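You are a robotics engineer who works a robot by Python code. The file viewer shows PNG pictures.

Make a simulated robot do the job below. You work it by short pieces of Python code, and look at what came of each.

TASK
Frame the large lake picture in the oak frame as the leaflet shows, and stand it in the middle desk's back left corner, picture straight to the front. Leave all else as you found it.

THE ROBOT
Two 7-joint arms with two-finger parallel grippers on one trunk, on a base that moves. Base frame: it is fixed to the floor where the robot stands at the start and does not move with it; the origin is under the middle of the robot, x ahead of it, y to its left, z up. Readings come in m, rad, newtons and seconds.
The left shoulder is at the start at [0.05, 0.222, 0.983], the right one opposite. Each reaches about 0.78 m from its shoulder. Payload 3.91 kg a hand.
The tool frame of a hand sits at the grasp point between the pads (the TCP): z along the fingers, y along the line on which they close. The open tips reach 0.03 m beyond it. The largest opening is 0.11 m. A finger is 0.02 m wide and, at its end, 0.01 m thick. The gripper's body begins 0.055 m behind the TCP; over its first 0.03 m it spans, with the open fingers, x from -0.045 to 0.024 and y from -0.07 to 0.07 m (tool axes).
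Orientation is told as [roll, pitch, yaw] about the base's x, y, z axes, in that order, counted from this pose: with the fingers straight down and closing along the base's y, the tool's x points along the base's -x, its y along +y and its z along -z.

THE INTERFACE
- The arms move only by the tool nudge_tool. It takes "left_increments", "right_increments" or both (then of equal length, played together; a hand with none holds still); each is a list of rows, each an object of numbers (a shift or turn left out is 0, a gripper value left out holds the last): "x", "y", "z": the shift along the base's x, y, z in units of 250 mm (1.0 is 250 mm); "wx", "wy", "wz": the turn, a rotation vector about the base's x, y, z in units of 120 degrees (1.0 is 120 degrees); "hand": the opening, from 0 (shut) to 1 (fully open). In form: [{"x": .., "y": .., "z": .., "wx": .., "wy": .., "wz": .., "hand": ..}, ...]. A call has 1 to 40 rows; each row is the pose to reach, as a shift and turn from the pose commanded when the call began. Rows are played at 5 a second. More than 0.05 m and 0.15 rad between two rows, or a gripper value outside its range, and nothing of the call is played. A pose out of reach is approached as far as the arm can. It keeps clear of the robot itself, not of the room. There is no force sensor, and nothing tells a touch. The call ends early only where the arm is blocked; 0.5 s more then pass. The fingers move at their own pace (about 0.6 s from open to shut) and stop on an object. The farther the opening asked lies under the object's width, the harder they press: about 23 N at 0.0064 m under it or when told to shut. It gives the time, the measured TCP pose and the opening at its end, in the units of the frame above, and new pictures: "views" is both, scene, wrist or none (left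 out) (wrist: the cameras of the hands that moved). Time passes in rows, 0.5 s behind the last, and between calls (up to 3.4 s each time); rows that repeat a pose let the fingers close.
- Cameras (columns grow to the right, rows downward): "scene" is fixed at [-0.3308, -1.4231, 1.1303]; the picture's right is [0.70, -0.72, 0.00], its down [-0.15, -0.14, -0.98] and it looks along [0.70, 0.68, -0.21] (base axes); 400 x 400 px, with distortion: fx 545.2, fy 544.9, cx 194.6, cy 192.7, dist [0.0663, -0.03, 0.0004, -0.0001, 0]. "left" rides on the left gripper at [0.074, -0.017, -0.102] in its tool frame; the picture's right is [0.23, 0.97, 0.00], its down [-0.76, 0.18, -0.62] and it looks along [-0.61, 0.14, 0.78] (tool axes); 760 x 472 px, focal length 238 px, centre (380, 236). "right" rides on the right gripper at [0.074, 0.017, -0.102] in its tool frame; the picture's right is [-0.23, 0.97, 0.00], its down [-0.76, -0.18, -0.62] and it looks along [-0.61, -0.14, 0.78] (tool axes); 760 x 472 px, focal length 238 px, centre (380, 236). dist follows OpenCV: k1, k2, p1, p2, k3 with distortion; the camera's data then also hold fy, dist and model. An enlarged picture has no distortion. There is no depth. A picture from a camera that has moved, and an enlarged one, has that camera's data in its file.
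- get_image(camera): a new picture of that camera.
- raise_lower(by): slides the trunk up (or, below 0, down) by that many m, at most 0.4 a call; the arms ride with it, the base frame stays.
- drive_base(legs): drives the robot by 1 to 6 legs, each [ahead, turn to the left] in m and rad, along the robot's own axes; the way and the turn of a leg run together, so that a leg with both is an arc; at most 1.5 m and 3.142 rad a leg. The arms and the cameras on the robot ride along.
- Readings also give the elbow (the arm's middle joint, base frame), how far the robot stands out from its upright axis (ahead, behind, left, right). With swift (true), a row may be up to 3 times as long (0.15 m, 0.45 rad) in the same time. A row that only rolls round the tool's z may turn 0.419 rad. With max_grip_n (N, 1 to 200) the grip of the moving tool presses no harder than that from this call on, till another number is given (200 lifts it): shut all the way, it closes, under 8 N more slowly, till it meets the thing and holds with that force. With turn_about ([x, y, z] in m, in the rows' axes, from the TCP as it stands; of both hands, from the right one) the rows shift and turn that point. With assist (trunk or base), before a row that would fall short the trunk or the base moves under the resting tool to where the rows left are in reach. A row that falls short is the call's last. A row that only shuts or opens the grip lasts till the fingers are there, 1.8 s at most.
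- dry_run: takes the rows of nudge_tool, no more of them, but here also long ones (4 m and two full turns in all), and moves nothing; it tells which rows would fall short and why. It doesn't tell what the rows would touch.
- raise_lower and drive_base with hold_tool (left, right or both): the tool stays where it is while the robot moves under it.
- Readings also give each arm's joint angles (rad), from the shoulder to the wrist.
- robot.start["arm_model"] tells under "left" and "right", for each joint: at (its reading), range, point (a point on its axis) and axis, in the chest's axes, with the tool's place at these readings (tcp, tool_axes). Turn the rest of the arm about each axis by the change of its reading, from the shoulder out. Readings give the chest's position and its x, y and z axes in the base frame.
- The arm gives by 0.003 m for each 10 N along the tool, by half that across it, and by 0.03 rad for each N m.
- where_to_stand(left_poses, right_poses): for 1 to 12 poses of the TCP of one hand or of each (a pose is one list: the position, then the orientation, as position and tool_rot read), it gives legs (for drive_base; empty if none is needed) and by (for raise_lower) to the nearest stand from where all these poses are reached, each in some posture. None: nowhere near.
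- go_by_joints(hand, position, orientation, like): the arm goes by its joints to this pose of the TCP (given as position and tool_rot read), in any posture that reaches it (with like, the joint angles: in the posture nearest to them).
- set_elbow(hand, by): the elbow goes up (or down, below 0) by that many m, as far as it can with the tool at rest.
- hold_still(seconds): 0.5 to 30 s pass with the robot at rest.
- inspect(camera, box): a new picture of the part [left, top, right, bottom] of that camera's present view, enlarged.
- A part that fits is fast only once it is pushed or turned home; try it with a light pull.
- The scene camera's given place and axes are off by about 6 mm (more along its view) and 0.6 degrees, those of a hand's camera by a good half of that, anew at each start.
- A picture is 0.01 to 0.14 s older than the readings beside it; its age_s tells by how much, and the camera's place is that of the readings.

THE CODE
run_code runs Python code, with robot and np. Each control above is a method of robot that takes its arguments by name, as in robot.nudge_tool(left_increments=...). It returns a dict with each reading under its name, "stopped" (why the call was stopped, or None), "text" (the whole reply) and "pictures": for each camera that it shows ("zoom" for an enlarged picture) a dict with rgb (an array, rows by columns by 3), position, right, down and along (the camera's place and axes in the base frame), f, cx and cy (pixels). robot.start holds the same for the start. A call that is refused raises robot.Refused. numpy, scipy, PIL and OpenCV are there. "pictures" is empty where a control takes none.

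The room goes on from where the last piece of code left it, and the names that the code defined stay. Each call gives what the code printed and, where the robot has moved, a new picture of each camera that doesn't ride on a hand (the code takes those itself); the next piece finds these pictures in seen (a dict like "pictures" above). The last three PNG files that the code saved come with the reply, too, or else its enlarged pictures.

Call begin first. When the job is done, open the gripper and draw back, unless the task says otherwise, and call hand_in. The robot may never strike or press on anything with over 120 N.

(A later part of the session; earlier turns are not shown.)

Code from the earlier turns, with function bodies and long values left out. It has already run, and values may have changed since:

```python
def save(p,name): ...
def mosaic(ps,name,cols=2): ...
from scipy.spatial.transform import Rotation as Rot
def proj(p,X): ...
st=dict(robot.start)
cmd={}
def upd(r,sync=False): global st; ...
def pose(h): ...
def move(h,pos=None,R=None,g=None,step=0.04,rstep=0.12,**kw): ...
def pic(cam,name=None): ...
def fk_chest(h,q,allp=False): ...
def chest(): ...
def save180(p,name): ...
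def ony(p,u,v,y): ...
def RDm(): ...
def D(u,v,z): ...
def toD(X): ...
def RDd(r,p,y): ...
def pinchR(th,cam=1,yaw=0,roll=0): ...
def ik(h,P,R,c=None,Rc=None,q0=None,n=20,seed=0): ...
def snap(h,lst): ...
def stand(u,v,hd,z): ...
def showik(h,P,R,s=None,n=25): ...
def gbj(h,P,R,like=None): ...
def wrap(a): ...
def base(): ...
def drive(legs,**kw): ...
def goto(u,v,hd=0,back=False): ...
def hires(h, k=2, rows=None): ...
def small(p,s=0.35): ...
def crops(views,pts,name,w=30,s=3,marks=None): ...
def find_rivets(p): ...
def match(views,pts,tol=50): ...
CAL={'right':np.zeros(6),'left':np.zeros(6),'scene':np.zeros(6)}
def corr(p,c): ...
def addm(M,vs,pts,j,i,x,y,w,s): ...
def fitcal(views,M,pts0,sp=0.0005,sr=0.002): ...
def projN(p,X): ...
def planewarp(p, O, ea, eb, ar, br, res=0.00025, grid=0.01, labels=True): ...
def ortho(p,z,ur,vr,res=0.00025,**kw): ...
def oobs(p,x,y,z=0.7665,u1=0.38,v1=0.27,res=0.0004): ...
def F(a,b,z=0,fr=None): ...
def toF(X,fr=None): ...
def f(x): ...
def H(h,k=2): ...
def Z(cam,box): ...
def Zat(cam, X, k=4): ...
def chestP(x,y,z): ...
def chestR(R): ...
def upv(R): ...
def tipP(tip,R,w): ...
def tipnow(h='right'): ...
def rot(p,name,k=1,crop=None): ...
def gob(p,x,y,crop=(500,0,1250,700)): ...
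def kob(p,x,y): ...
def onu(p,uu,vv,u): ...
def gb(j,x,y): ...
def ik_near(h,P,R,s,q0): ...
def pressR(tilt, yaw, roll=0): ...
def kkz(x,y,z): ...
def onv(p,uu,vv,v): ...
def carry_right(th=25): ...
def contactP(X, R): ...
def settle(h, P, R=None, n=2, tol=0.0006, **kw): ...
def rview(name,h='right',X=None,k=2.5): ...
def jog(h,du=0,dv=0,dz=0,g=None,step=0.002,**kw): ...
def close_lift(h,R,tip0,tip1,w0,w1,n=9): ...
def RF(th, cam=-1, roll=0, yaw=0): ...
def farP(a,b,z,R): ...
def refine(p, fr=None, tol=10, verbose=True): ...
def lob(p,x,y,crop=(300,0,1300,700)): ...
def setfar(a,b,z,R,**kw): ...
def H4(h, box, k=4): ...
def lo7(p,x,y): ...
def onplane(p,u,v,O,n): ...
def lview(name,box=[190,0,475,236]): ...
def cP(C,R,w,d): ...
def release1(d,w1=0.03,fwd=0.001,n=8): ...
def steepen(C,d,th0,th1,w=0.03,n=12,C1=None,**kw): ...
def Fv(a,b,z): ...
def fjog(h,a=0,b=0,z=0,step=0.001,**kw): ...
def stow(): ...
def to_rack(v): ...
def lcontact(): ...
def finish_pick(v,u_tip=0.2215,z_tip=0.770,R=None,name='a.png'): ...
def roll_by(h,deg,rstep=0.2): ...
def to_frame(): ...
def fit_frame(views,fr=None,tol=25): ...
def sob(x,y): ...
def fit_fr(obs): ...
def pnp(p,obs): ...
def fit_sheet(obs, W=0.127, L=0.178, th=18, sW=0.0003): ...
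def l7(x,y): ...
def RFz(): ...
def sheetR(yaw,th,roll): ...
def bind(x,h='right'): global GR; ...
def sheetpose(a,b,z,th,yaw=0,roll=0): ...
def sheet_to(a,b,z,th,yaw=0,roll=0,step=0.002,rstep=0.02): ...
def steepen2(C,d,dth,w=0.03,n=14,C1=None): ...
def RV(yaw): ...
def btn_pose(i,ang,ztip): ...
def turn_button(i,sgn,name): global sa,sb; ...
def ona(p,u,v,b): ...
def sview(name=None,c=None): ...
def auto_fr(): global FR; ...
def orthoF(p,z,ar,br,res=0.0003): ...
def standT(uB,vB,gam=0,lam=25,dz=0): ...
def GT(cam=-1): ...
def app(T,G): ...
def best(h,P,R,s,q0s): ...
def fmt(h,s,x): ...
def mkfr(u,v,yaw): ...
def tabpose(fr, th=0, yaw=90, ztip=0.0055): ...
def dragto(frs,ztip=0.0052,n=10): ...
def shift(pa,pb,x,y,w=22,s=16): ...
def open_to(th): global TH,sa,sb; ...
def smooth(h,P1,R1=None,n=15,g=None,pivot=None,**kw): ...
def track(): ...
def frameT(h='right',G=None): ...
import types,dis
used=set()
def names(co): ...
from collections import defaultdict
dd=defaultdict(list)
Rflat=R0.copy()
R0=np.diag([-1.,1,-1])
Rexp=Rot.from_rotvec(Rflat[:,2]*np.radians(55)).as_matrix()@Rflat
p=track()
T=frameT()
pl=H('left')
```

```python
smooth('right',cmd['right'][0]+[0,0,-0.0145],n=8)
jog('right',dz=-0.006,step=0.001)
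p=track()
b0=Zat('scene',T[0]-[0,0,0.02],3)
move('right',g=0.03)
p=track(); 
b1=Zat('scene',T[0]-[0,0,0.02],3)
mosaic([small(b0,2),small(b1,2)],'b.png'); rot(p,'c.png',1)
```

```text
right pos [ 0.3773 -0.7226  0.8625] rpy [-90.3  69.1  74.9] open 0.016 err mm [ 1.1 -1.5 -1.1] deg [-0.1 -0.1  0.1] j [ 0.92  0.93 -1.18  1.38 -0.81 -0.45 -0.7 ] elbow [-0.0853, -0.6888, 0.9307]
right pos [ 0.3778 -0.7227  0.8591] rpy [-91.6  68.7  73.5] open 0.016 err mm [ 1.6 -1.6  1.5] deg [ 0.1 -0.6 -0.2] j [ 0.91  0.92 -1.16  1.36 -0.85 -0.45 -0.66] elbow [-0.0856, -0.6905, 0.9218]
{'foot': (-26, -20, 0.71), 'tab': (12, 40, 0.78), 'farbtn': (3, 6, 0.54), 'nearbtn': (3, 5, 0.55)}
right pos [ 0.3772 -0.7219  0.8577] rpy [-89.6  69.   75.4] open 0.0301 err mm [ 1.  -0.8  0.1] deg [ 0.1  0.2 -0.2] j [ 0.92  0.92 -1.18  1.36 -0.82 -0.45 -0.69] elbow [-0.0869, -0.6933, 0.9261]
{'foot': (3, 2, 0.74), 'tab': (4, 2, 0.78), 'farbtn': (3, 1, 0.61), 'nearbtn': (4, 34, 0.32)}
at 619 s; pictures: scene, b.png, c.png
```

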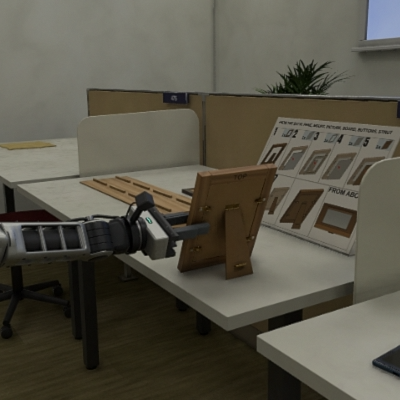

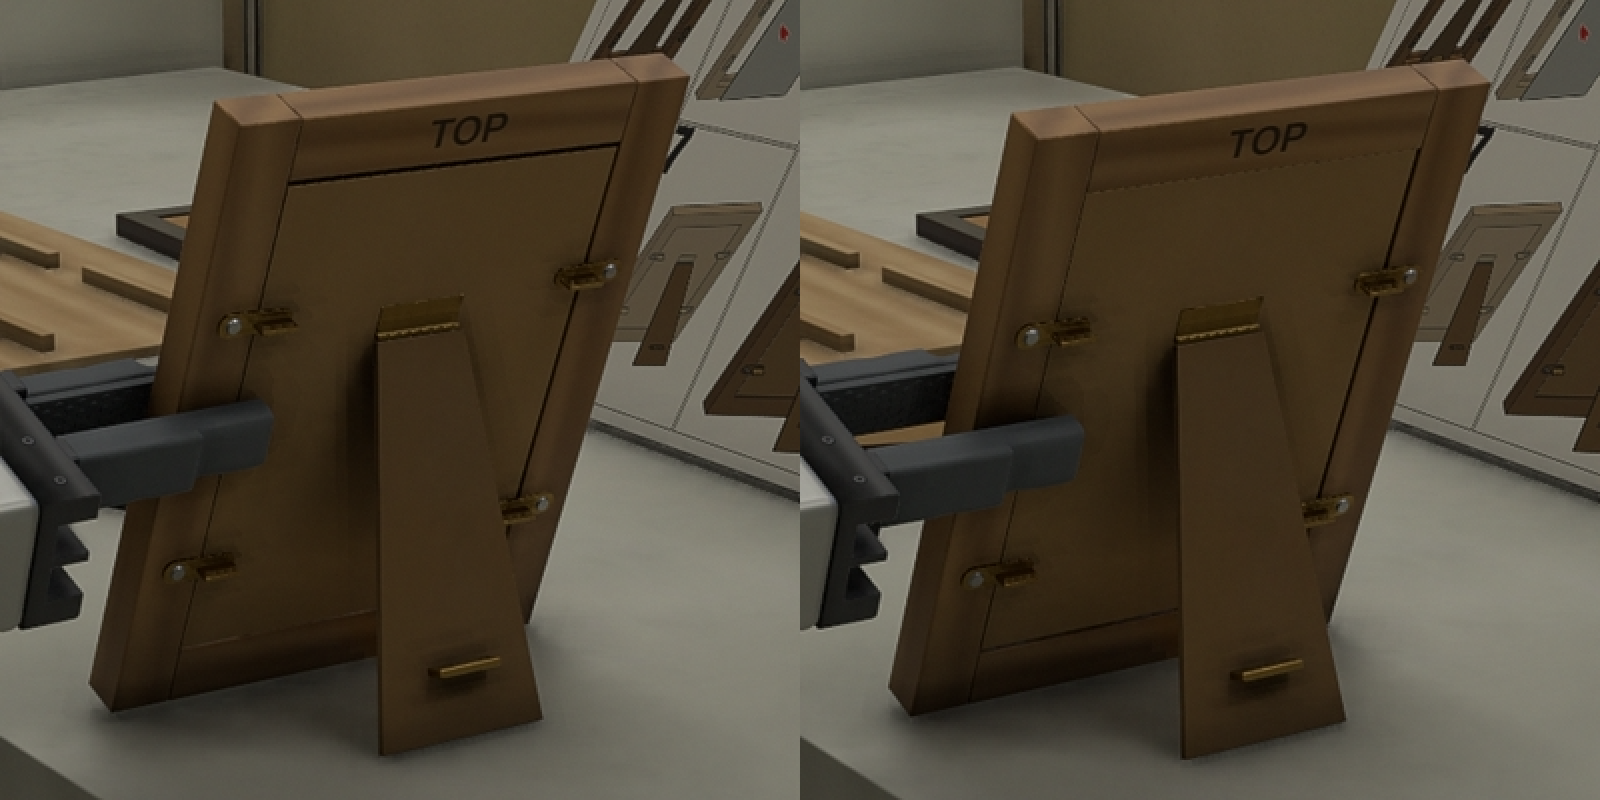

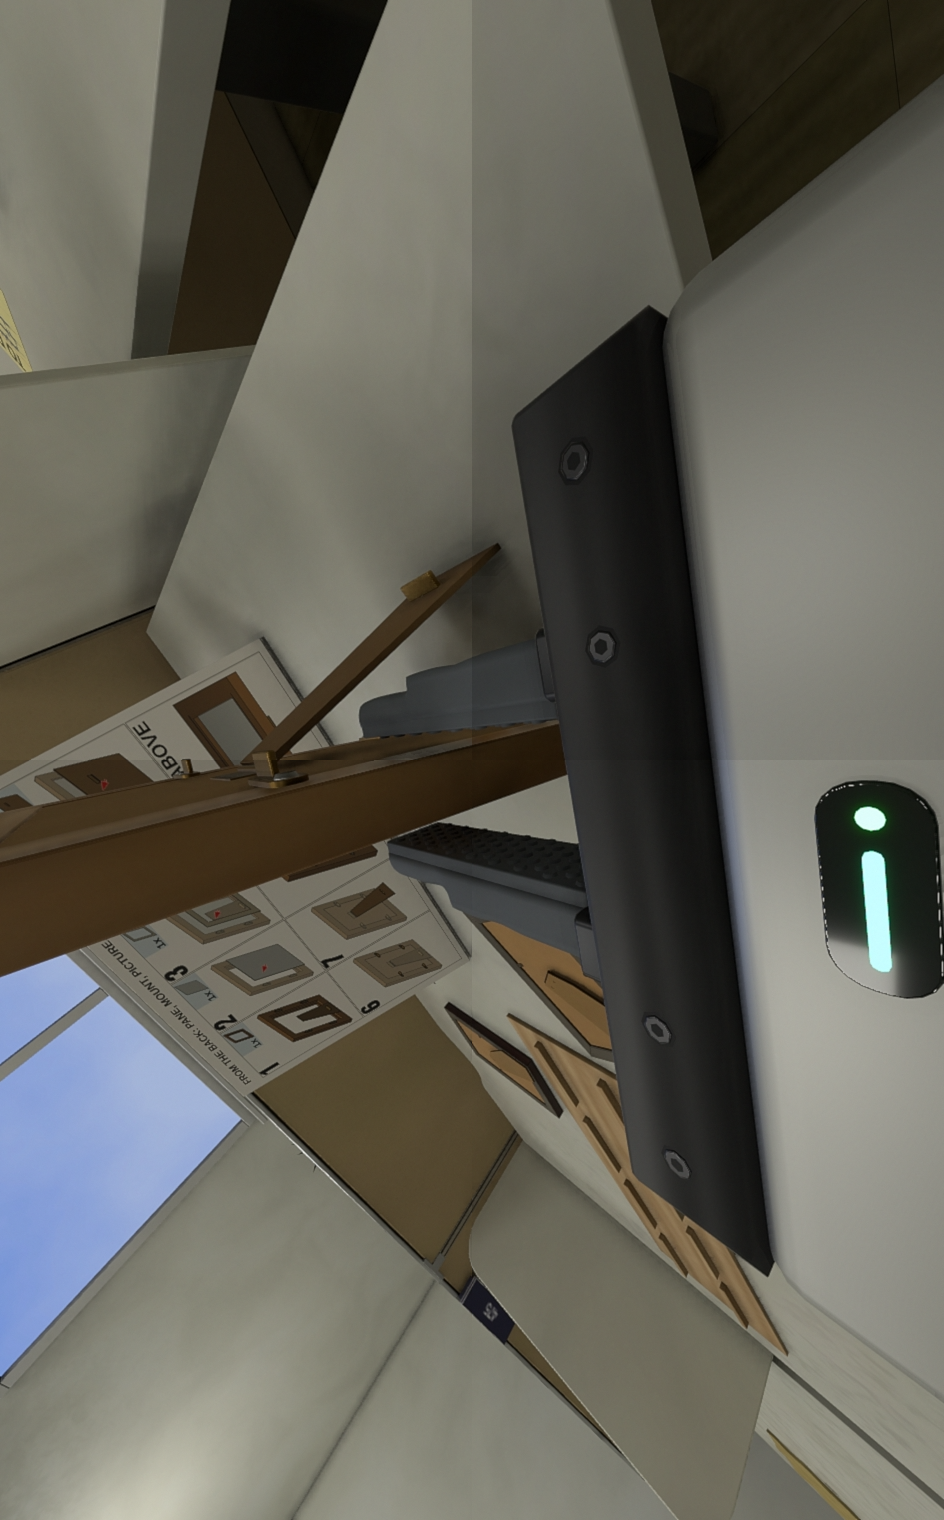

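```python
Pl,Rl=D(0.03,0.50,0.95),pinchR(20,1,-55)
sol=ik_near('left',Pl,Rl,chest(),st['left_joint angles']); print(fmt('left',chest(),sol))
move('left',Pl,Rl)
print(pose('right')[0])
pl=H('left'); rot(pl,'a.png',1)
z=Zat('left',D(0.126,0.2,0.86),2.6); rot(z,'b.png',1)
```

```text
[ 1.34  0.31 -1.24  1.17  1.54 -0.51 -1.87] el[-0.28  0.84  0.98] wr[-0.07  0.65  1.01] m0.71
left pos [ 0.4456 -0.4173  0.9481] rpy [  69.8   -0.2 -160. ] open 0.0001 err mm [-0.1  2.  -1.9] deg [ 0.1  0.2 -0.2] j [ 1.41  0.33 -1.39  1.18  1.67 -0.43 -1.88] elbow [0.2342, -0.0052, 1.0034]
[ 0.3772 -0.7221  0.858 ]
at 622 s; pictures: scene, a.png, b.png
```

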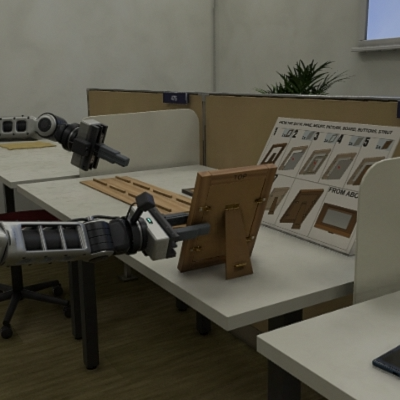

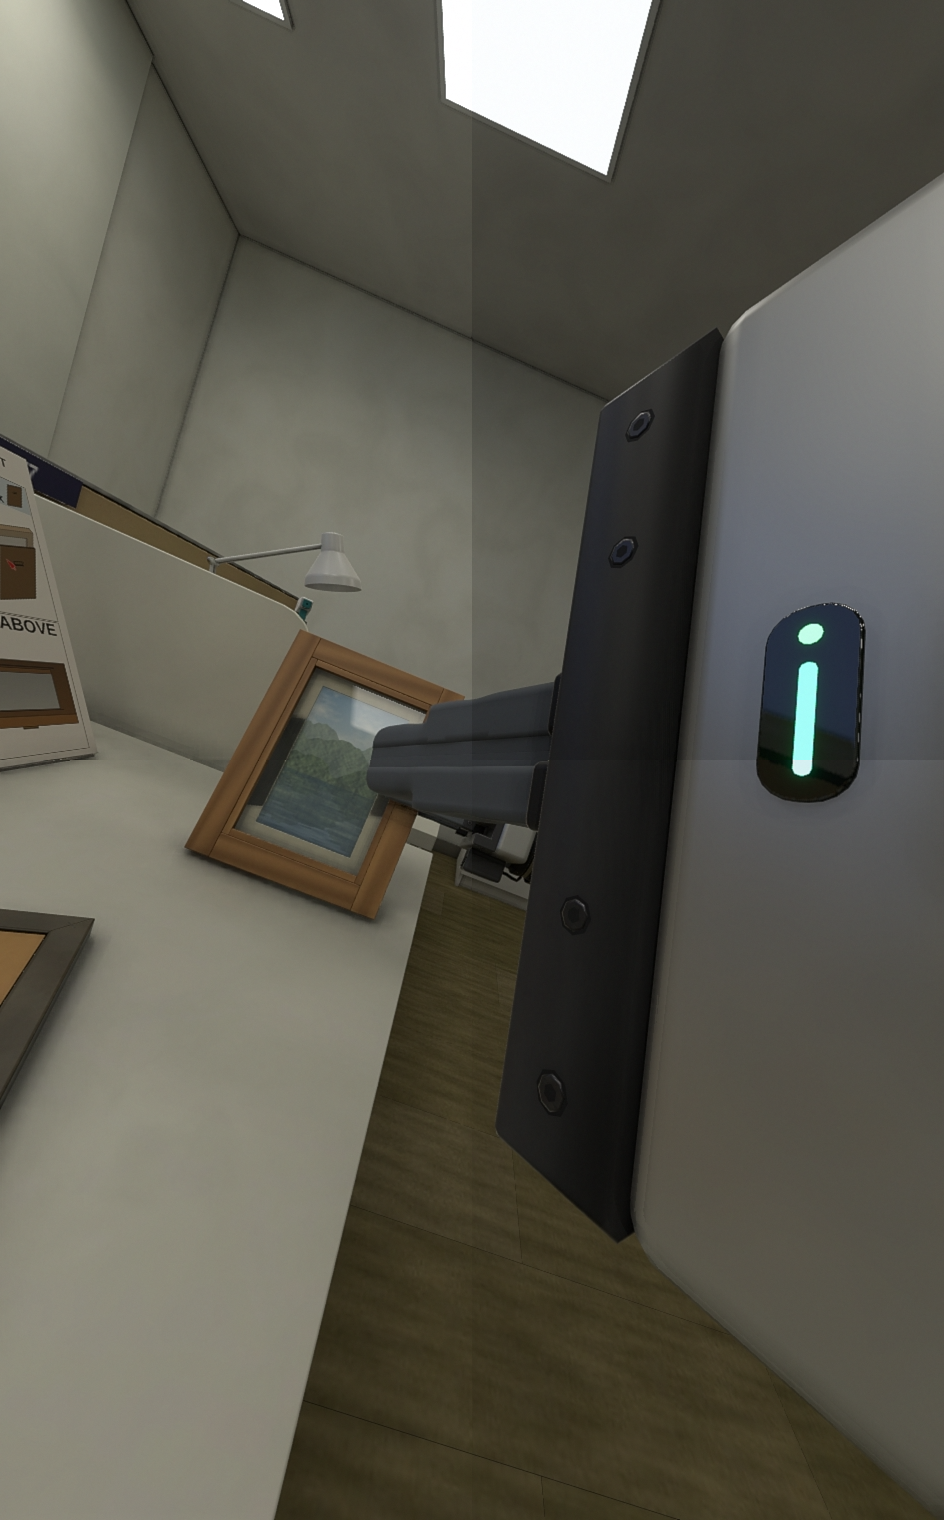

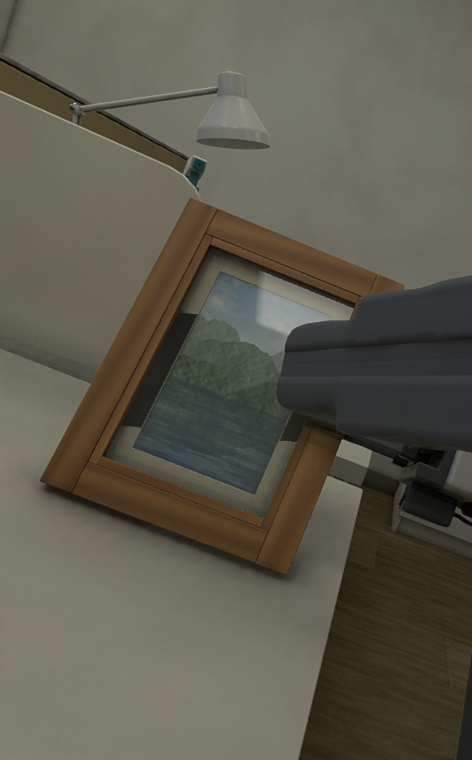

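```python
move('left',D(0.03,0.42,0.95),pinchR(20,1,-75))
pl=H('left'); rot(pl,'a.png',1)
u_,v_=proj(corr(pic('left'),CAL['left']),D(0.126,0.2,0.86)); print(u_,v_)
z=H4('left',[float(u_-95),max(0.,float(v_-118)),float(u_+95),max(0.,float(v_-118))+236]); rot(z,'b.png',1)
```

```text
left pos [ 0.4265 -0.4959  0.9506] rpy [  70.     0.1 -179.9] open 0.0001 err mm [1.2 0.7 0.6] deg [ 0.  -0.1 -0.1] j [ 1.4  -0.12 -1.02  0.44  2.04 -0.9  -2.74] elbow [0.2048, -0.1267, 1.0039]
378.17066262074167 88.01478074326766
at 623 s; pictures: scene, a.png, b.png
```

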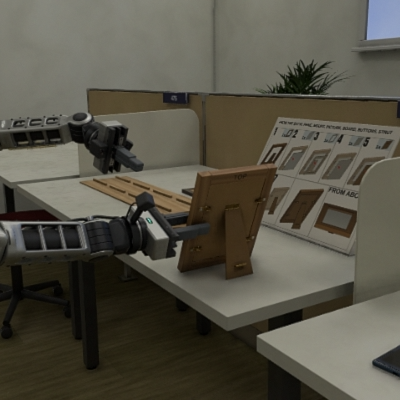

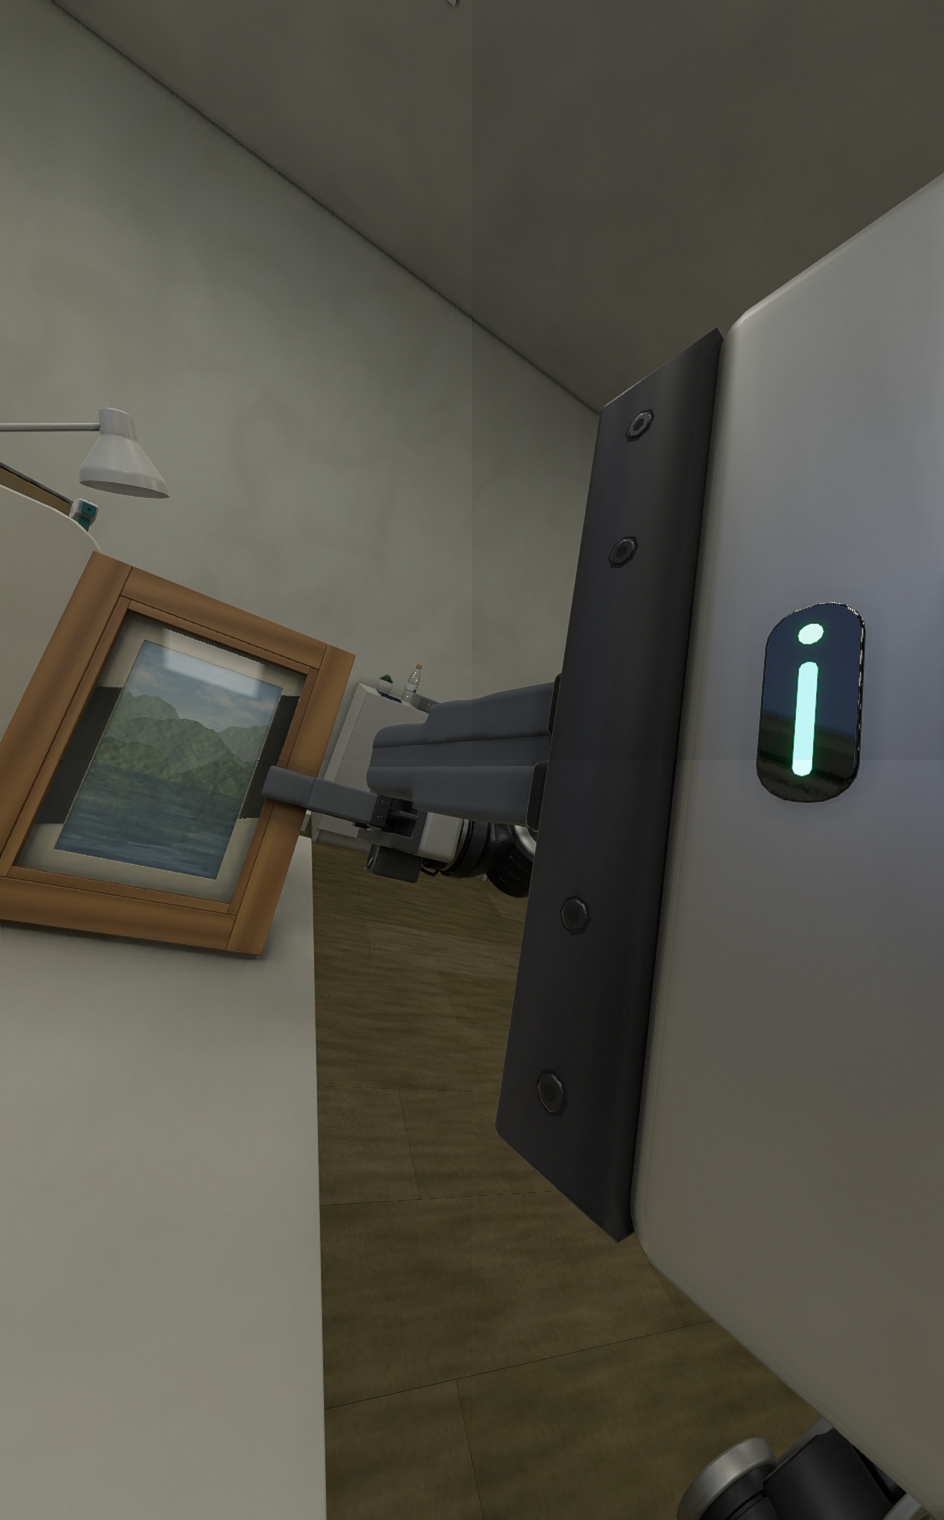

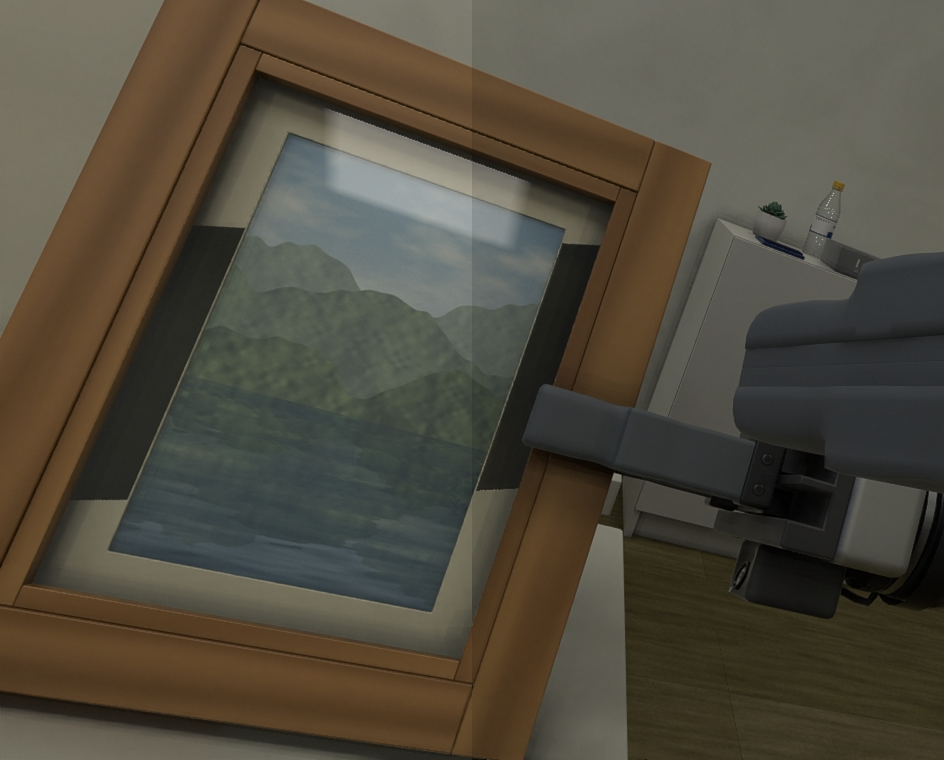

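```python
move('left',D(-0.05,0.62,1.0),pinchR(25,1,-40))
move('left',chestP(0.42,0.26,0.0),chest()[1]@RDm().T@pinchR(40,1))
print(toD(pose('right')[0]))
move('right',g=0.0)
Pst,Rst=pose('right'); print(toD(Pst)); hr2=H('right')
smooth('right',cmd['right'][0]+[0,0,0.02],n=8)
p=track()
smooth('right',None,Rot.from_rotvec(Rflat[:,2]*np.radians(155)).as_matrix()@Rflat,n=16)
p=track(); rot(p,'c.png',1)
save(small(Zat('scene',frameT()[0],3),2),'b.png')
```

```text
left pos [ 0.3964 -0.2815  1.0012] rpy [  65.2   -0.3 -144.7] open 0.0001 err mm [-2.6  1.3  1.2] deg [-0.3  0.1  0.1] j [ 1.6   0.81 -1.48  1.84  1.06 -0.64 -0.94] elbow [0.2045, 0.1306, 1.0531]
left pos [ 0.3059 -0.0648  1.0416] rpy [  50.1   -0.2 -105.3] open 0.0001 err mm [-0.   1.1 -0.3] deg [-0.2 -0.   0.2] j [ 1.86  1.29 -1.34  2.37  1.22 -1.45 -0.49] elbow [0.1054, 0.2415, 1.0742]
[0.0421 0.1902 0.857 ]
right pos [ 0.3784 -0.7215  0.8572] rpy [-89.8  68.8  75.3] open 0.0162 err mm [ 2.2 -0.4 -0.4] deg [ 0.3  0.  -0. ] j [ 0.91  0.92 -1.17  1.36 -0.83 -0.44 -0.68] elbow [-0.0869, -0.6911, 0.9272]
[0.0421 0.1906 0.8572]
right pos [ 0.378  -0.7222  0.8778] rpy [-90.2  68.8  74.9] open 0.0162 err mm [ 1.8 -1.1  0.2] deg [ 0.2 -0.1 -0. ] j [ 0.96  0.94 -1.21  1.4  -0.74 -0.46 -0.74] elbow [-0.0878, -0.6947, 0.939]
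{'foot': (4, 3, 0.95), 'tab': (18, 40, 0.84), 'farbtn': (3, 2, 0.69), 'nearbtn': (3, 10, 0.44)}
right pos [ 0.377  -0.7232  0.8771] rpy [-90.   24.8  75.1] open 0.0162 err mm [ 0.8 -2.1 -0.5] deg [ 0.2 -0.1 -0.1] j [ 0.78  0.89 -0.91  1.4  -0.67 -0.37 -0.21] elbow [-0.0942, -0.6836, 0.9115]
{'foot': (5, 3, 0.9), 'tab': (5, 2, 0.84), 'farbtn': (3, 2, 0.8), 'nearbtn': (1, 5, 0.63)}
at 634 s; pictures: scene, c.png, b.png
```

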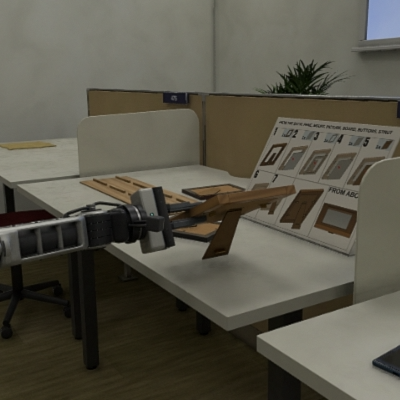

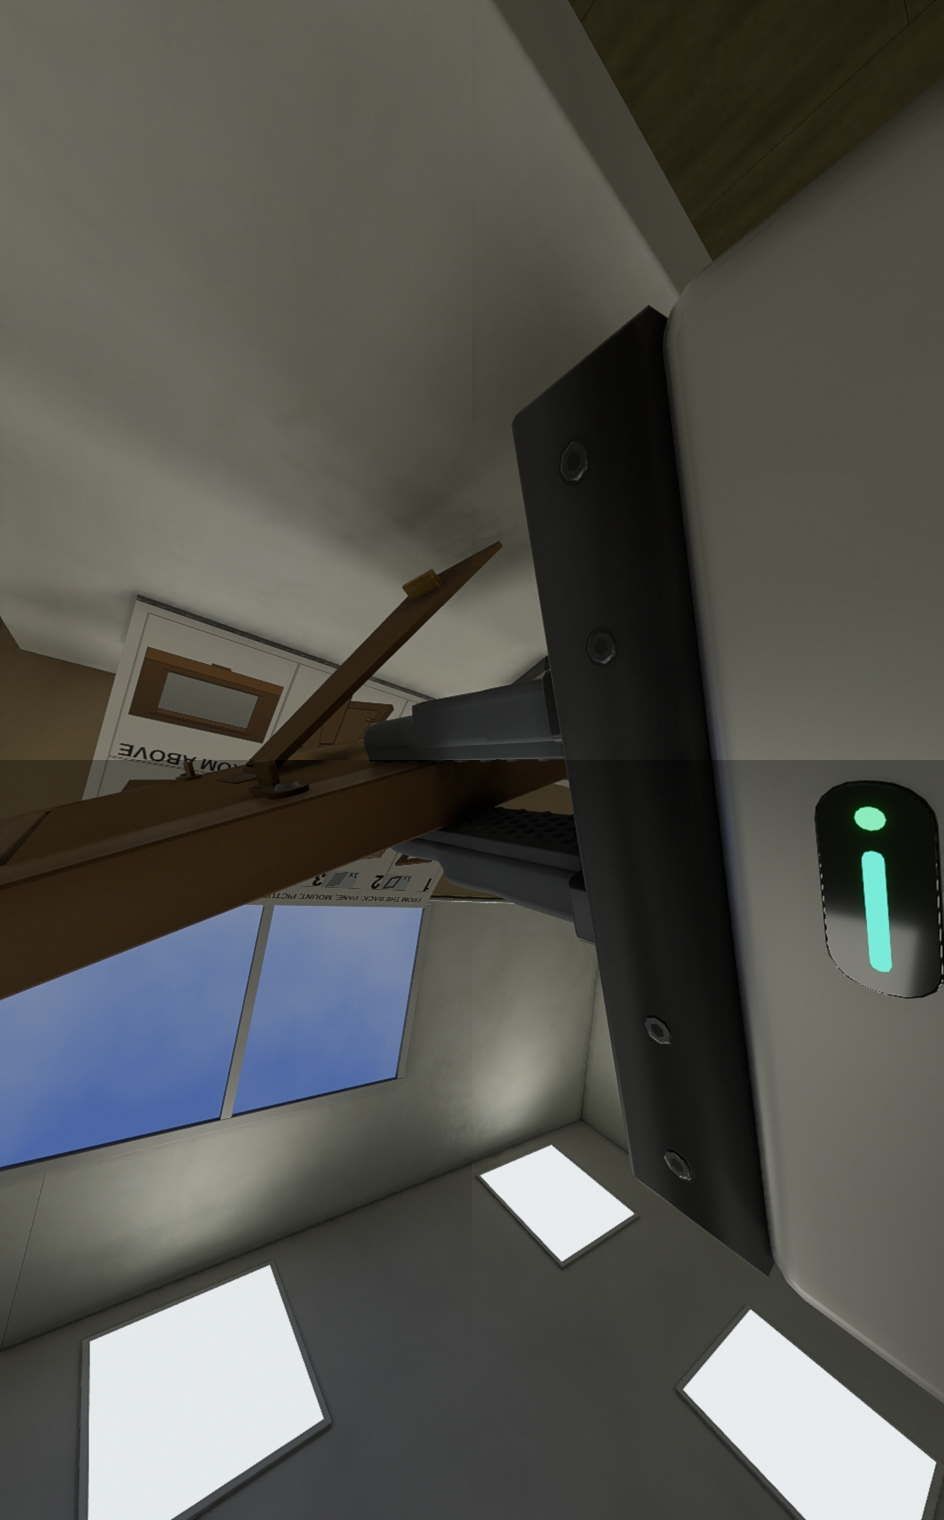

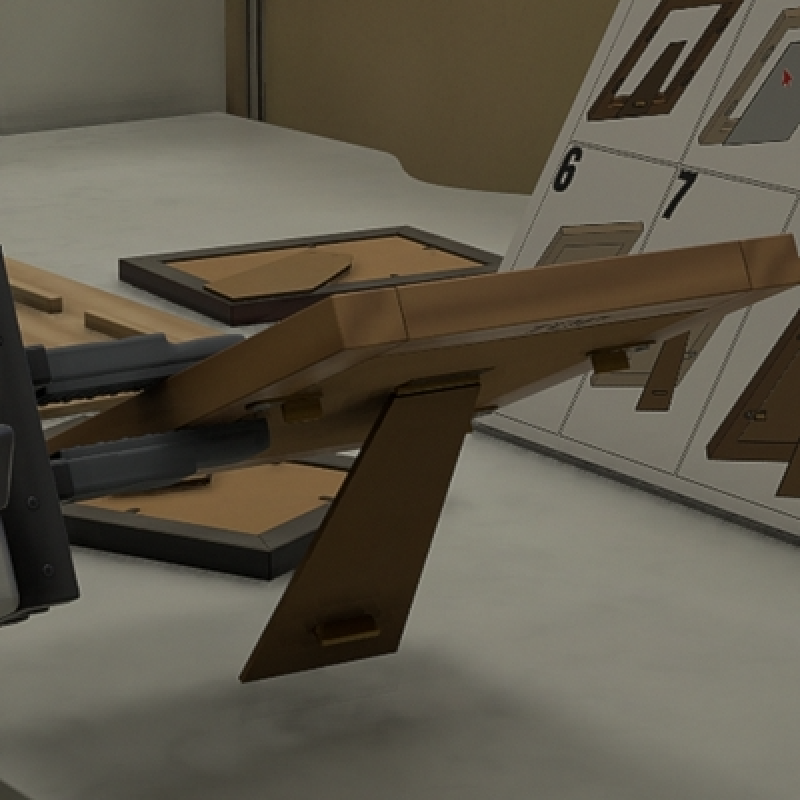

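```python
hr=H('right')
smooth('right',chestP(0.56,-0.22,-0.02),n=20)
upd(robot.raise_lower(by=1.17-chest()[0][2]),True)
p=track(); print(toD(pose('right')[0]),toD(pose('left')[0]))
GS=(np.array([-0.0005,0.0856,-0.0078]),np.array([[1.,0,0],[0,0,-1],[0,1,0]]))
for (u,v,hd,z) in [(-0.12,1.02,0,1.08),(-0.12,0.98,0,1.1),(-0.12,1.0,0,1.12)]:
    s_=stand(u,v,hd,z); print('stand',u,v,hd,z)
    for (uB,vB,gam) in [(0.46,1.15,-25),(0.47,1.15,-20),(0.47,1.16,-30)]:
        P_,R_=app(standT(uB,vB,gam,21),GS); so=ik_near('right',P_,R_,s_,[0.98,0.41,-1.34,1.19,0,0.42,-1.69]); print('  R',uB,vB,gam,fmt('right',s_,so) if so else None)
    for (uB,vB,gam) in [(0.46,1.15,-25),(0.60,1.235,0),(0.63,1.24,0),(0.65,1.24,0)]:
        P_,R_=app(standT(uB,vB,gam,21),GT(1)); so=ik_near('left',P_,R_,s_,[1.58,0.71,-1.73,1.66,0.6,-0.57,2.5]); print('  L',uB,vB,gam,fmt('left',s_,so) if so else None)
```

```text
right pos [ 0.3136 -0.5681  1.0234] rpy [-90.1  24.8  75.1] open 0.0162 err mm [ 0.2 -0.9  0.3] deg [ 0.2 -0.2 -0. ] j [ 1.08  0.98 -1.07  2.12 -0.07 -1.05 -0.67] elbow [-0.0848, -0.7029, 0.9676]
{'foot': (-1, -2, 0.97), 'tab': (2, 2, 0.82), 'farbtn': (0, 0, 0.96), 'nearbtn': (0, 0, 0.94)}
[-0.0586  0.3216  1.1489] [-0.1965  0.8066  1.1661]
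stand -0.12 1.02 0 1.08
  R 0.46 1.15 -25 [ 0.96  0.4  -1.32  1.22 -0.02  0.39 -1.74] el[0.16 0.7  0.92] wr[0.37 0.89 0.86] m0.80
  R 0.47 1.15 -20 [ 1.04  0.33 -1.38  1.01 -0.03  0.59 -1.67] el[0.18 0.72 0.94] wr[0.41 0.88 0.86] m0.73
  R 0.47 1.16 -30 [ 0.9   0.37 -1.25  1.26 -0.03  0.26 -1.79] el[0.16 0.71 0.91] wr[0.36 0.91 0.86] m0.78
  L 0.46 1.15 -25 [ 1.45  0.77 -1.58  1.74  0.46 -0.6   2.71] el[0.16 1.44 1.05] wr[0.33 1.21 1.03] m0.30
  L 0.6 1.235 0 [ 1.5   0.48 -1.62  1.    0.52 -0.57  2.74] el[0.2  1.36 1.06] wr[0.46 1.24 1.03] m0.26
  L 0.63 1.24 0 [ 1.5   0.35 -1.64  0.71  0.69 -0.44  2.57] el[0.22 1.32 1.06] wr[0.49 1.24 1.03] m0.44
  L 0.65 1.24 0 [ 1.48  0.18 -1.57  0.38  0.97 -0.34  2.2 ] el[0.23 1.28 1.05] wr[0.51 1.24 1.03] m0.35
stand -0.12 0.98 0 1.1
  R 0.46 1.15 -25 [ 0.93  0.27 -1.3   1.09 -0.03  0.39 -1.79] el[0.17 0.7  0.93] wr[0.37 0.89 0.86] m0.67
  R 0.47 1.15 -20 [ 1.02  0.19 -1.37  0.87 -0.03  0.6  -1.73] el[0.18 0.72 0.95] wr[0.41 0.88 0.86] m0.59
  R 0.47 1.16 -30 [ 0.87  0.24 -1.22  1.13 -0.05  0.27 -1.85] el[0.16 0.71 0.92] wr[0.36 0.91 0.86] m0.64
  L 0.46 1.15 -25 [ 1.41  0.87 -1.59  1.73  0.44 -0.49  2.69] el[0.14 1.42 1.07] wr[0.33 1.21 1.03] m0.32
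  L 0.6 1.235 0 [ 1.46  0.54 -1.61  0.98  0.52 -0.48  2.71] el[0.19 1.34 1.07] wr[0.46 1.24 1.03] m0.29
  L 0.63 1.24 0 [ 1.48  0.4  -1.67  0.67  0.76 -0.34  2.5 ] el[0.21 1.3  1.07] wr[0.49 1.24 1.03] m0.50
  L 0.65 1.24 0 [ 1.43  0.19 -1.4   0.26  1.17 -0.27  1.82] el[0.22 1.24 1.06] wr[0.51 1.24 1.03] m0.23
stand -0.12 1.0 0 1.12
  R 0.46 1.15 -25 [ 0.9   0.29 -1.29  1.05 -0.03  0.46 -1.82] el[0.16 0.71 0.94] wr[0.37 0.89 0.86] m0.69
  R 0.47 1.15 -20 [ 0.98  0.21 -1.36  0.82 -0.03  0.67 -1.76] el[0.18 0.74 0.96] wr[0.41 0.88 0.86] m0.61
  R 0.47 1.16 -30 [ 0.84  0.26 -1.21  1.1  -0.04  0.33 -1.88] el[0.15 0.72 0.93] wr[0.36 0.91 0.86] m0.66
  L 0.46 1.15 -25 [ 1.34  0.81 -1.55  1.71  0.34 -0.52  2.74] el[0.14 1.42 1.07] wr[0.33 1.21 1.03] m0.26
  L 0.6 1.235 0 [ 1.41  0.49 -1.59  0.96  0.42 -0.5   2.78] el[0.2  1.35 1.08] wr[0.46 1.24 1.03] m0.22
  L 0.63 1.24 0 [ 1.43  0.35 -1.64  0.65  0.63 -0.35  2.6 ] el[0.21 1.31 1.08] wr[0.49 1.24 1.03] m0.40
  L 0.65 1.24 0 [ 1.41  0.1  -1.56  0.14  1.37 -0.21  1.76] el[0.22 1.23 1.07] wr[0.51 1.24 1.03] m0.10
at 640 s; pictures: scene, 1045_zoom.png, 1046_zoom.png, 1047_zoom.png
```

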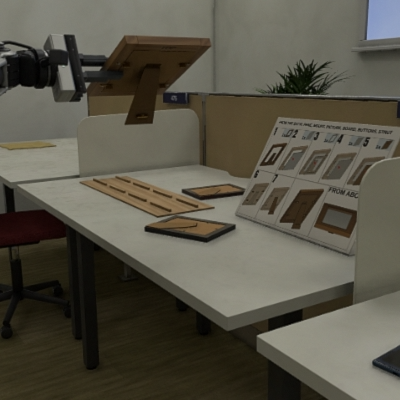

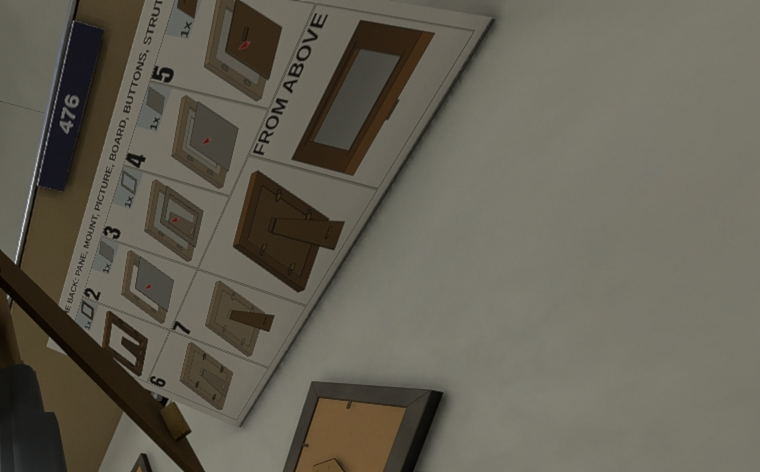

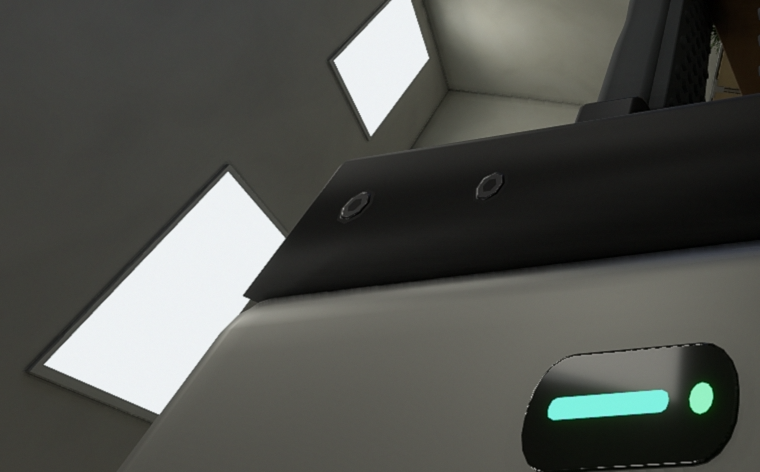

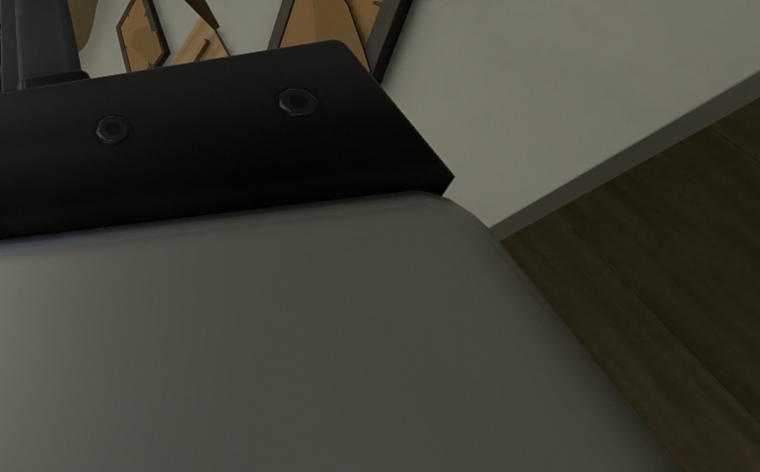

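```python
sc=corr(pic('scene'),CAL['scene'])
print(toD(onv(sc,100,115,1.365)).round(3),toD(onv(sc,190,109,1.365)).round(3))
upd(robot.raise_lower(by=0.04),True)
goto(-0.40,0.99,0)
p=track()
pl=H('left'); rot(pl,'a.png',1); rot(p,'c.png',1)
```

```text
[-0.536  2.196  0.987] [-0.141  2.3    0.994]
base u,v,hd -0.399 0.981 -0.7 odo [0.1578, 0.1553, -0.273] chest [0.1541, 0.1548, 1.2097] t 650.0
{'foot': (1, -1, 0.97), 'tab': (1, -1, 0.9), 'farbtn': (0, 0, 0.96), 'nearbtn': (0, 0, 0.87)}
at 650 s; pictures: scene, a.png, c.png
```

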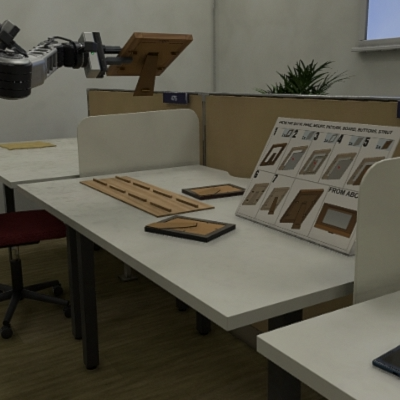

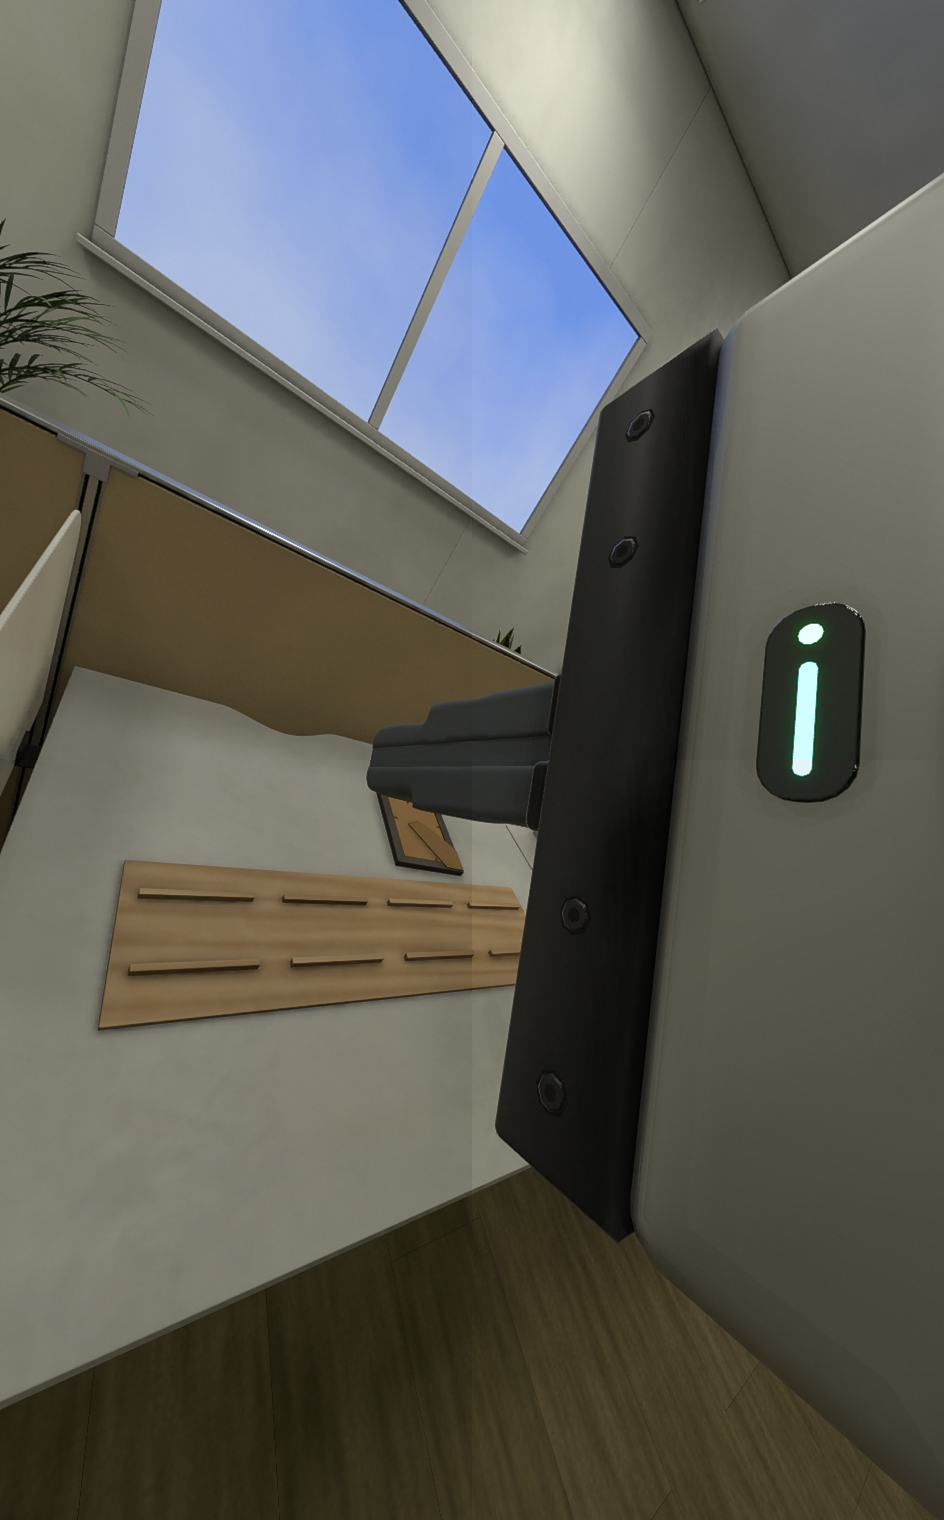

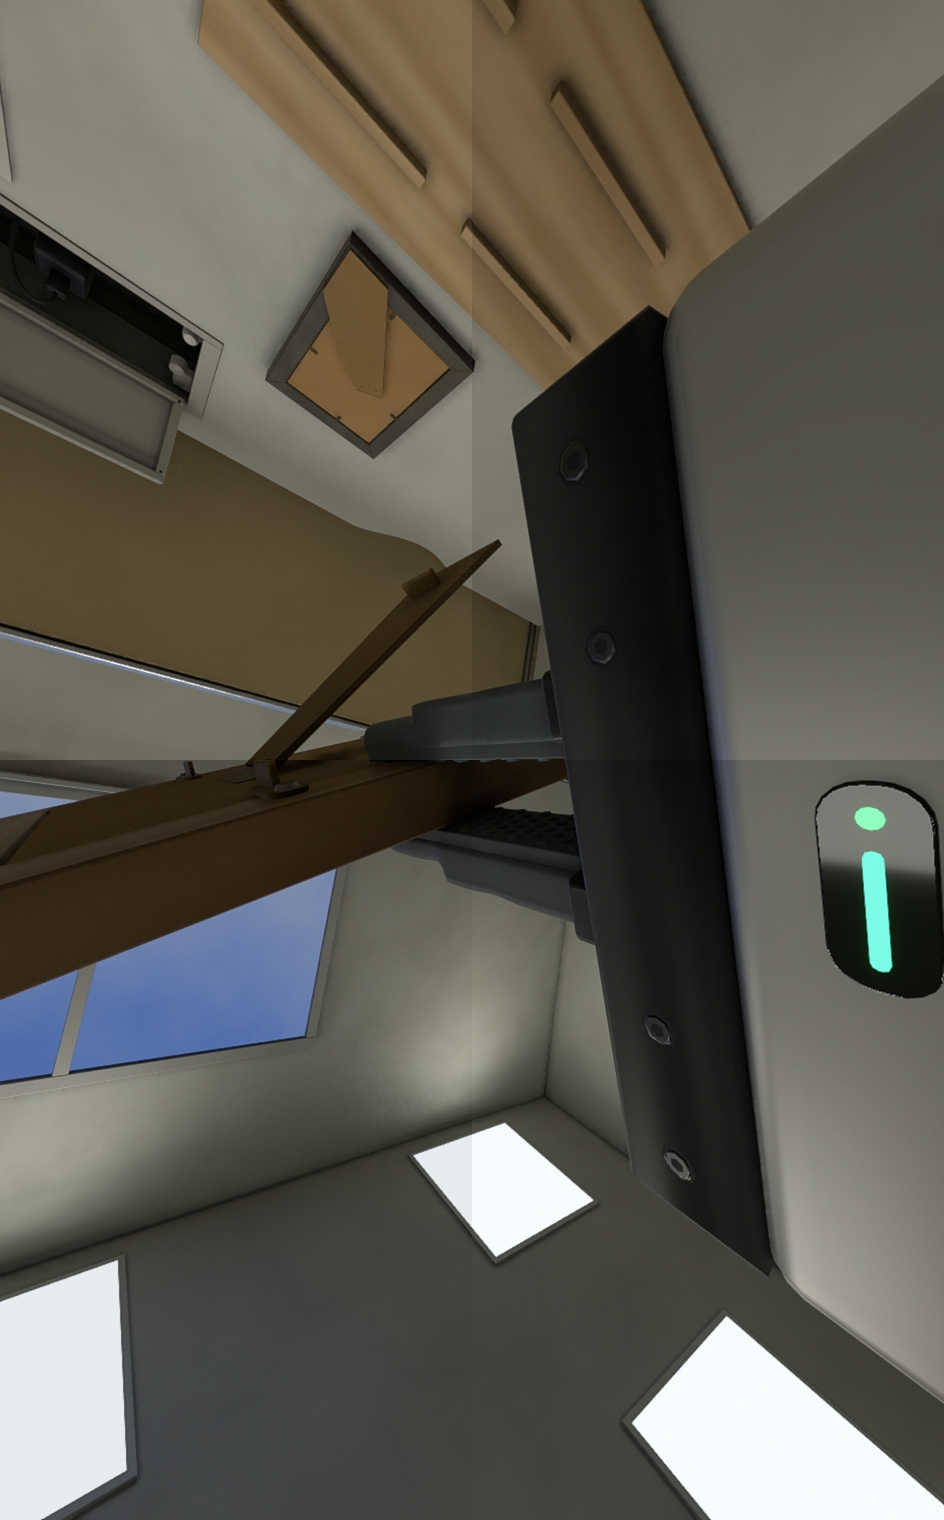

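```python
pl0=pl
drive([[0.0,0.015],[0.265,0]])
p=track()
pl=H('left'); rot(pl,'a.png',1)
o=ortho(pl,0.751,(0.15,0.85),(0.85,1.45),res=0.0007); save(o,'b.png')
```

```text
t: 656.6
left_position: [0.8541, 0.2429, 1.2078]
left_tool_rot: [0.87, 0.001, -1.821]
left_opening: 0.0001
left_joint angles: [1.868, 1.293, -1.358, 2.372, 1.216, -1.447, -0.485]
left_elbow: [0.6474, 0.5452, 1.244]
right_position: [0.8714, -0.2589, 1.1886]
right_tool_rot: [-1.571, 0.432, 1.328]
right_opening: 0.0162
right_joint angles: [1.096, 0.983, -1.089, 2.115, -0.07, -1.052, -0.661]
right_elbow: [0.4752, -0.405, 1.1345]
trunk travel left (down, up): [-0.452, 0.031]
robot x, y, heading: [0.3838, 0.0948, -0.26]
stands out: [0.592, 0.293, 0.565, 0.529]
chest position: [0.383, 0.0954, 1.2106]
chest axes: [[0.9683, -0.2496, -0.0004], [0.2496, 0.9683, 0.0001], [0.0003, -0.0002, 1.0]]
stopped in leg 2: the robot was blocked (the scanner: something stands in the base's way); the commanded pose is now the measured one
base u,v,hd -0.162 0.982 0.3 odo [0.3838, 0.0948, -0.26] chest [0.383, 0.0954, 1.2106] t 656.6
{'foot': (1, -1, 0.97), 'tab': (1, -1, 0.93), 'farbtn': (1, 0, 0.95), 'nearbtn': (0, 0, 0.85)}
at 657 s; pictures: scene, a.png, b.png
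```

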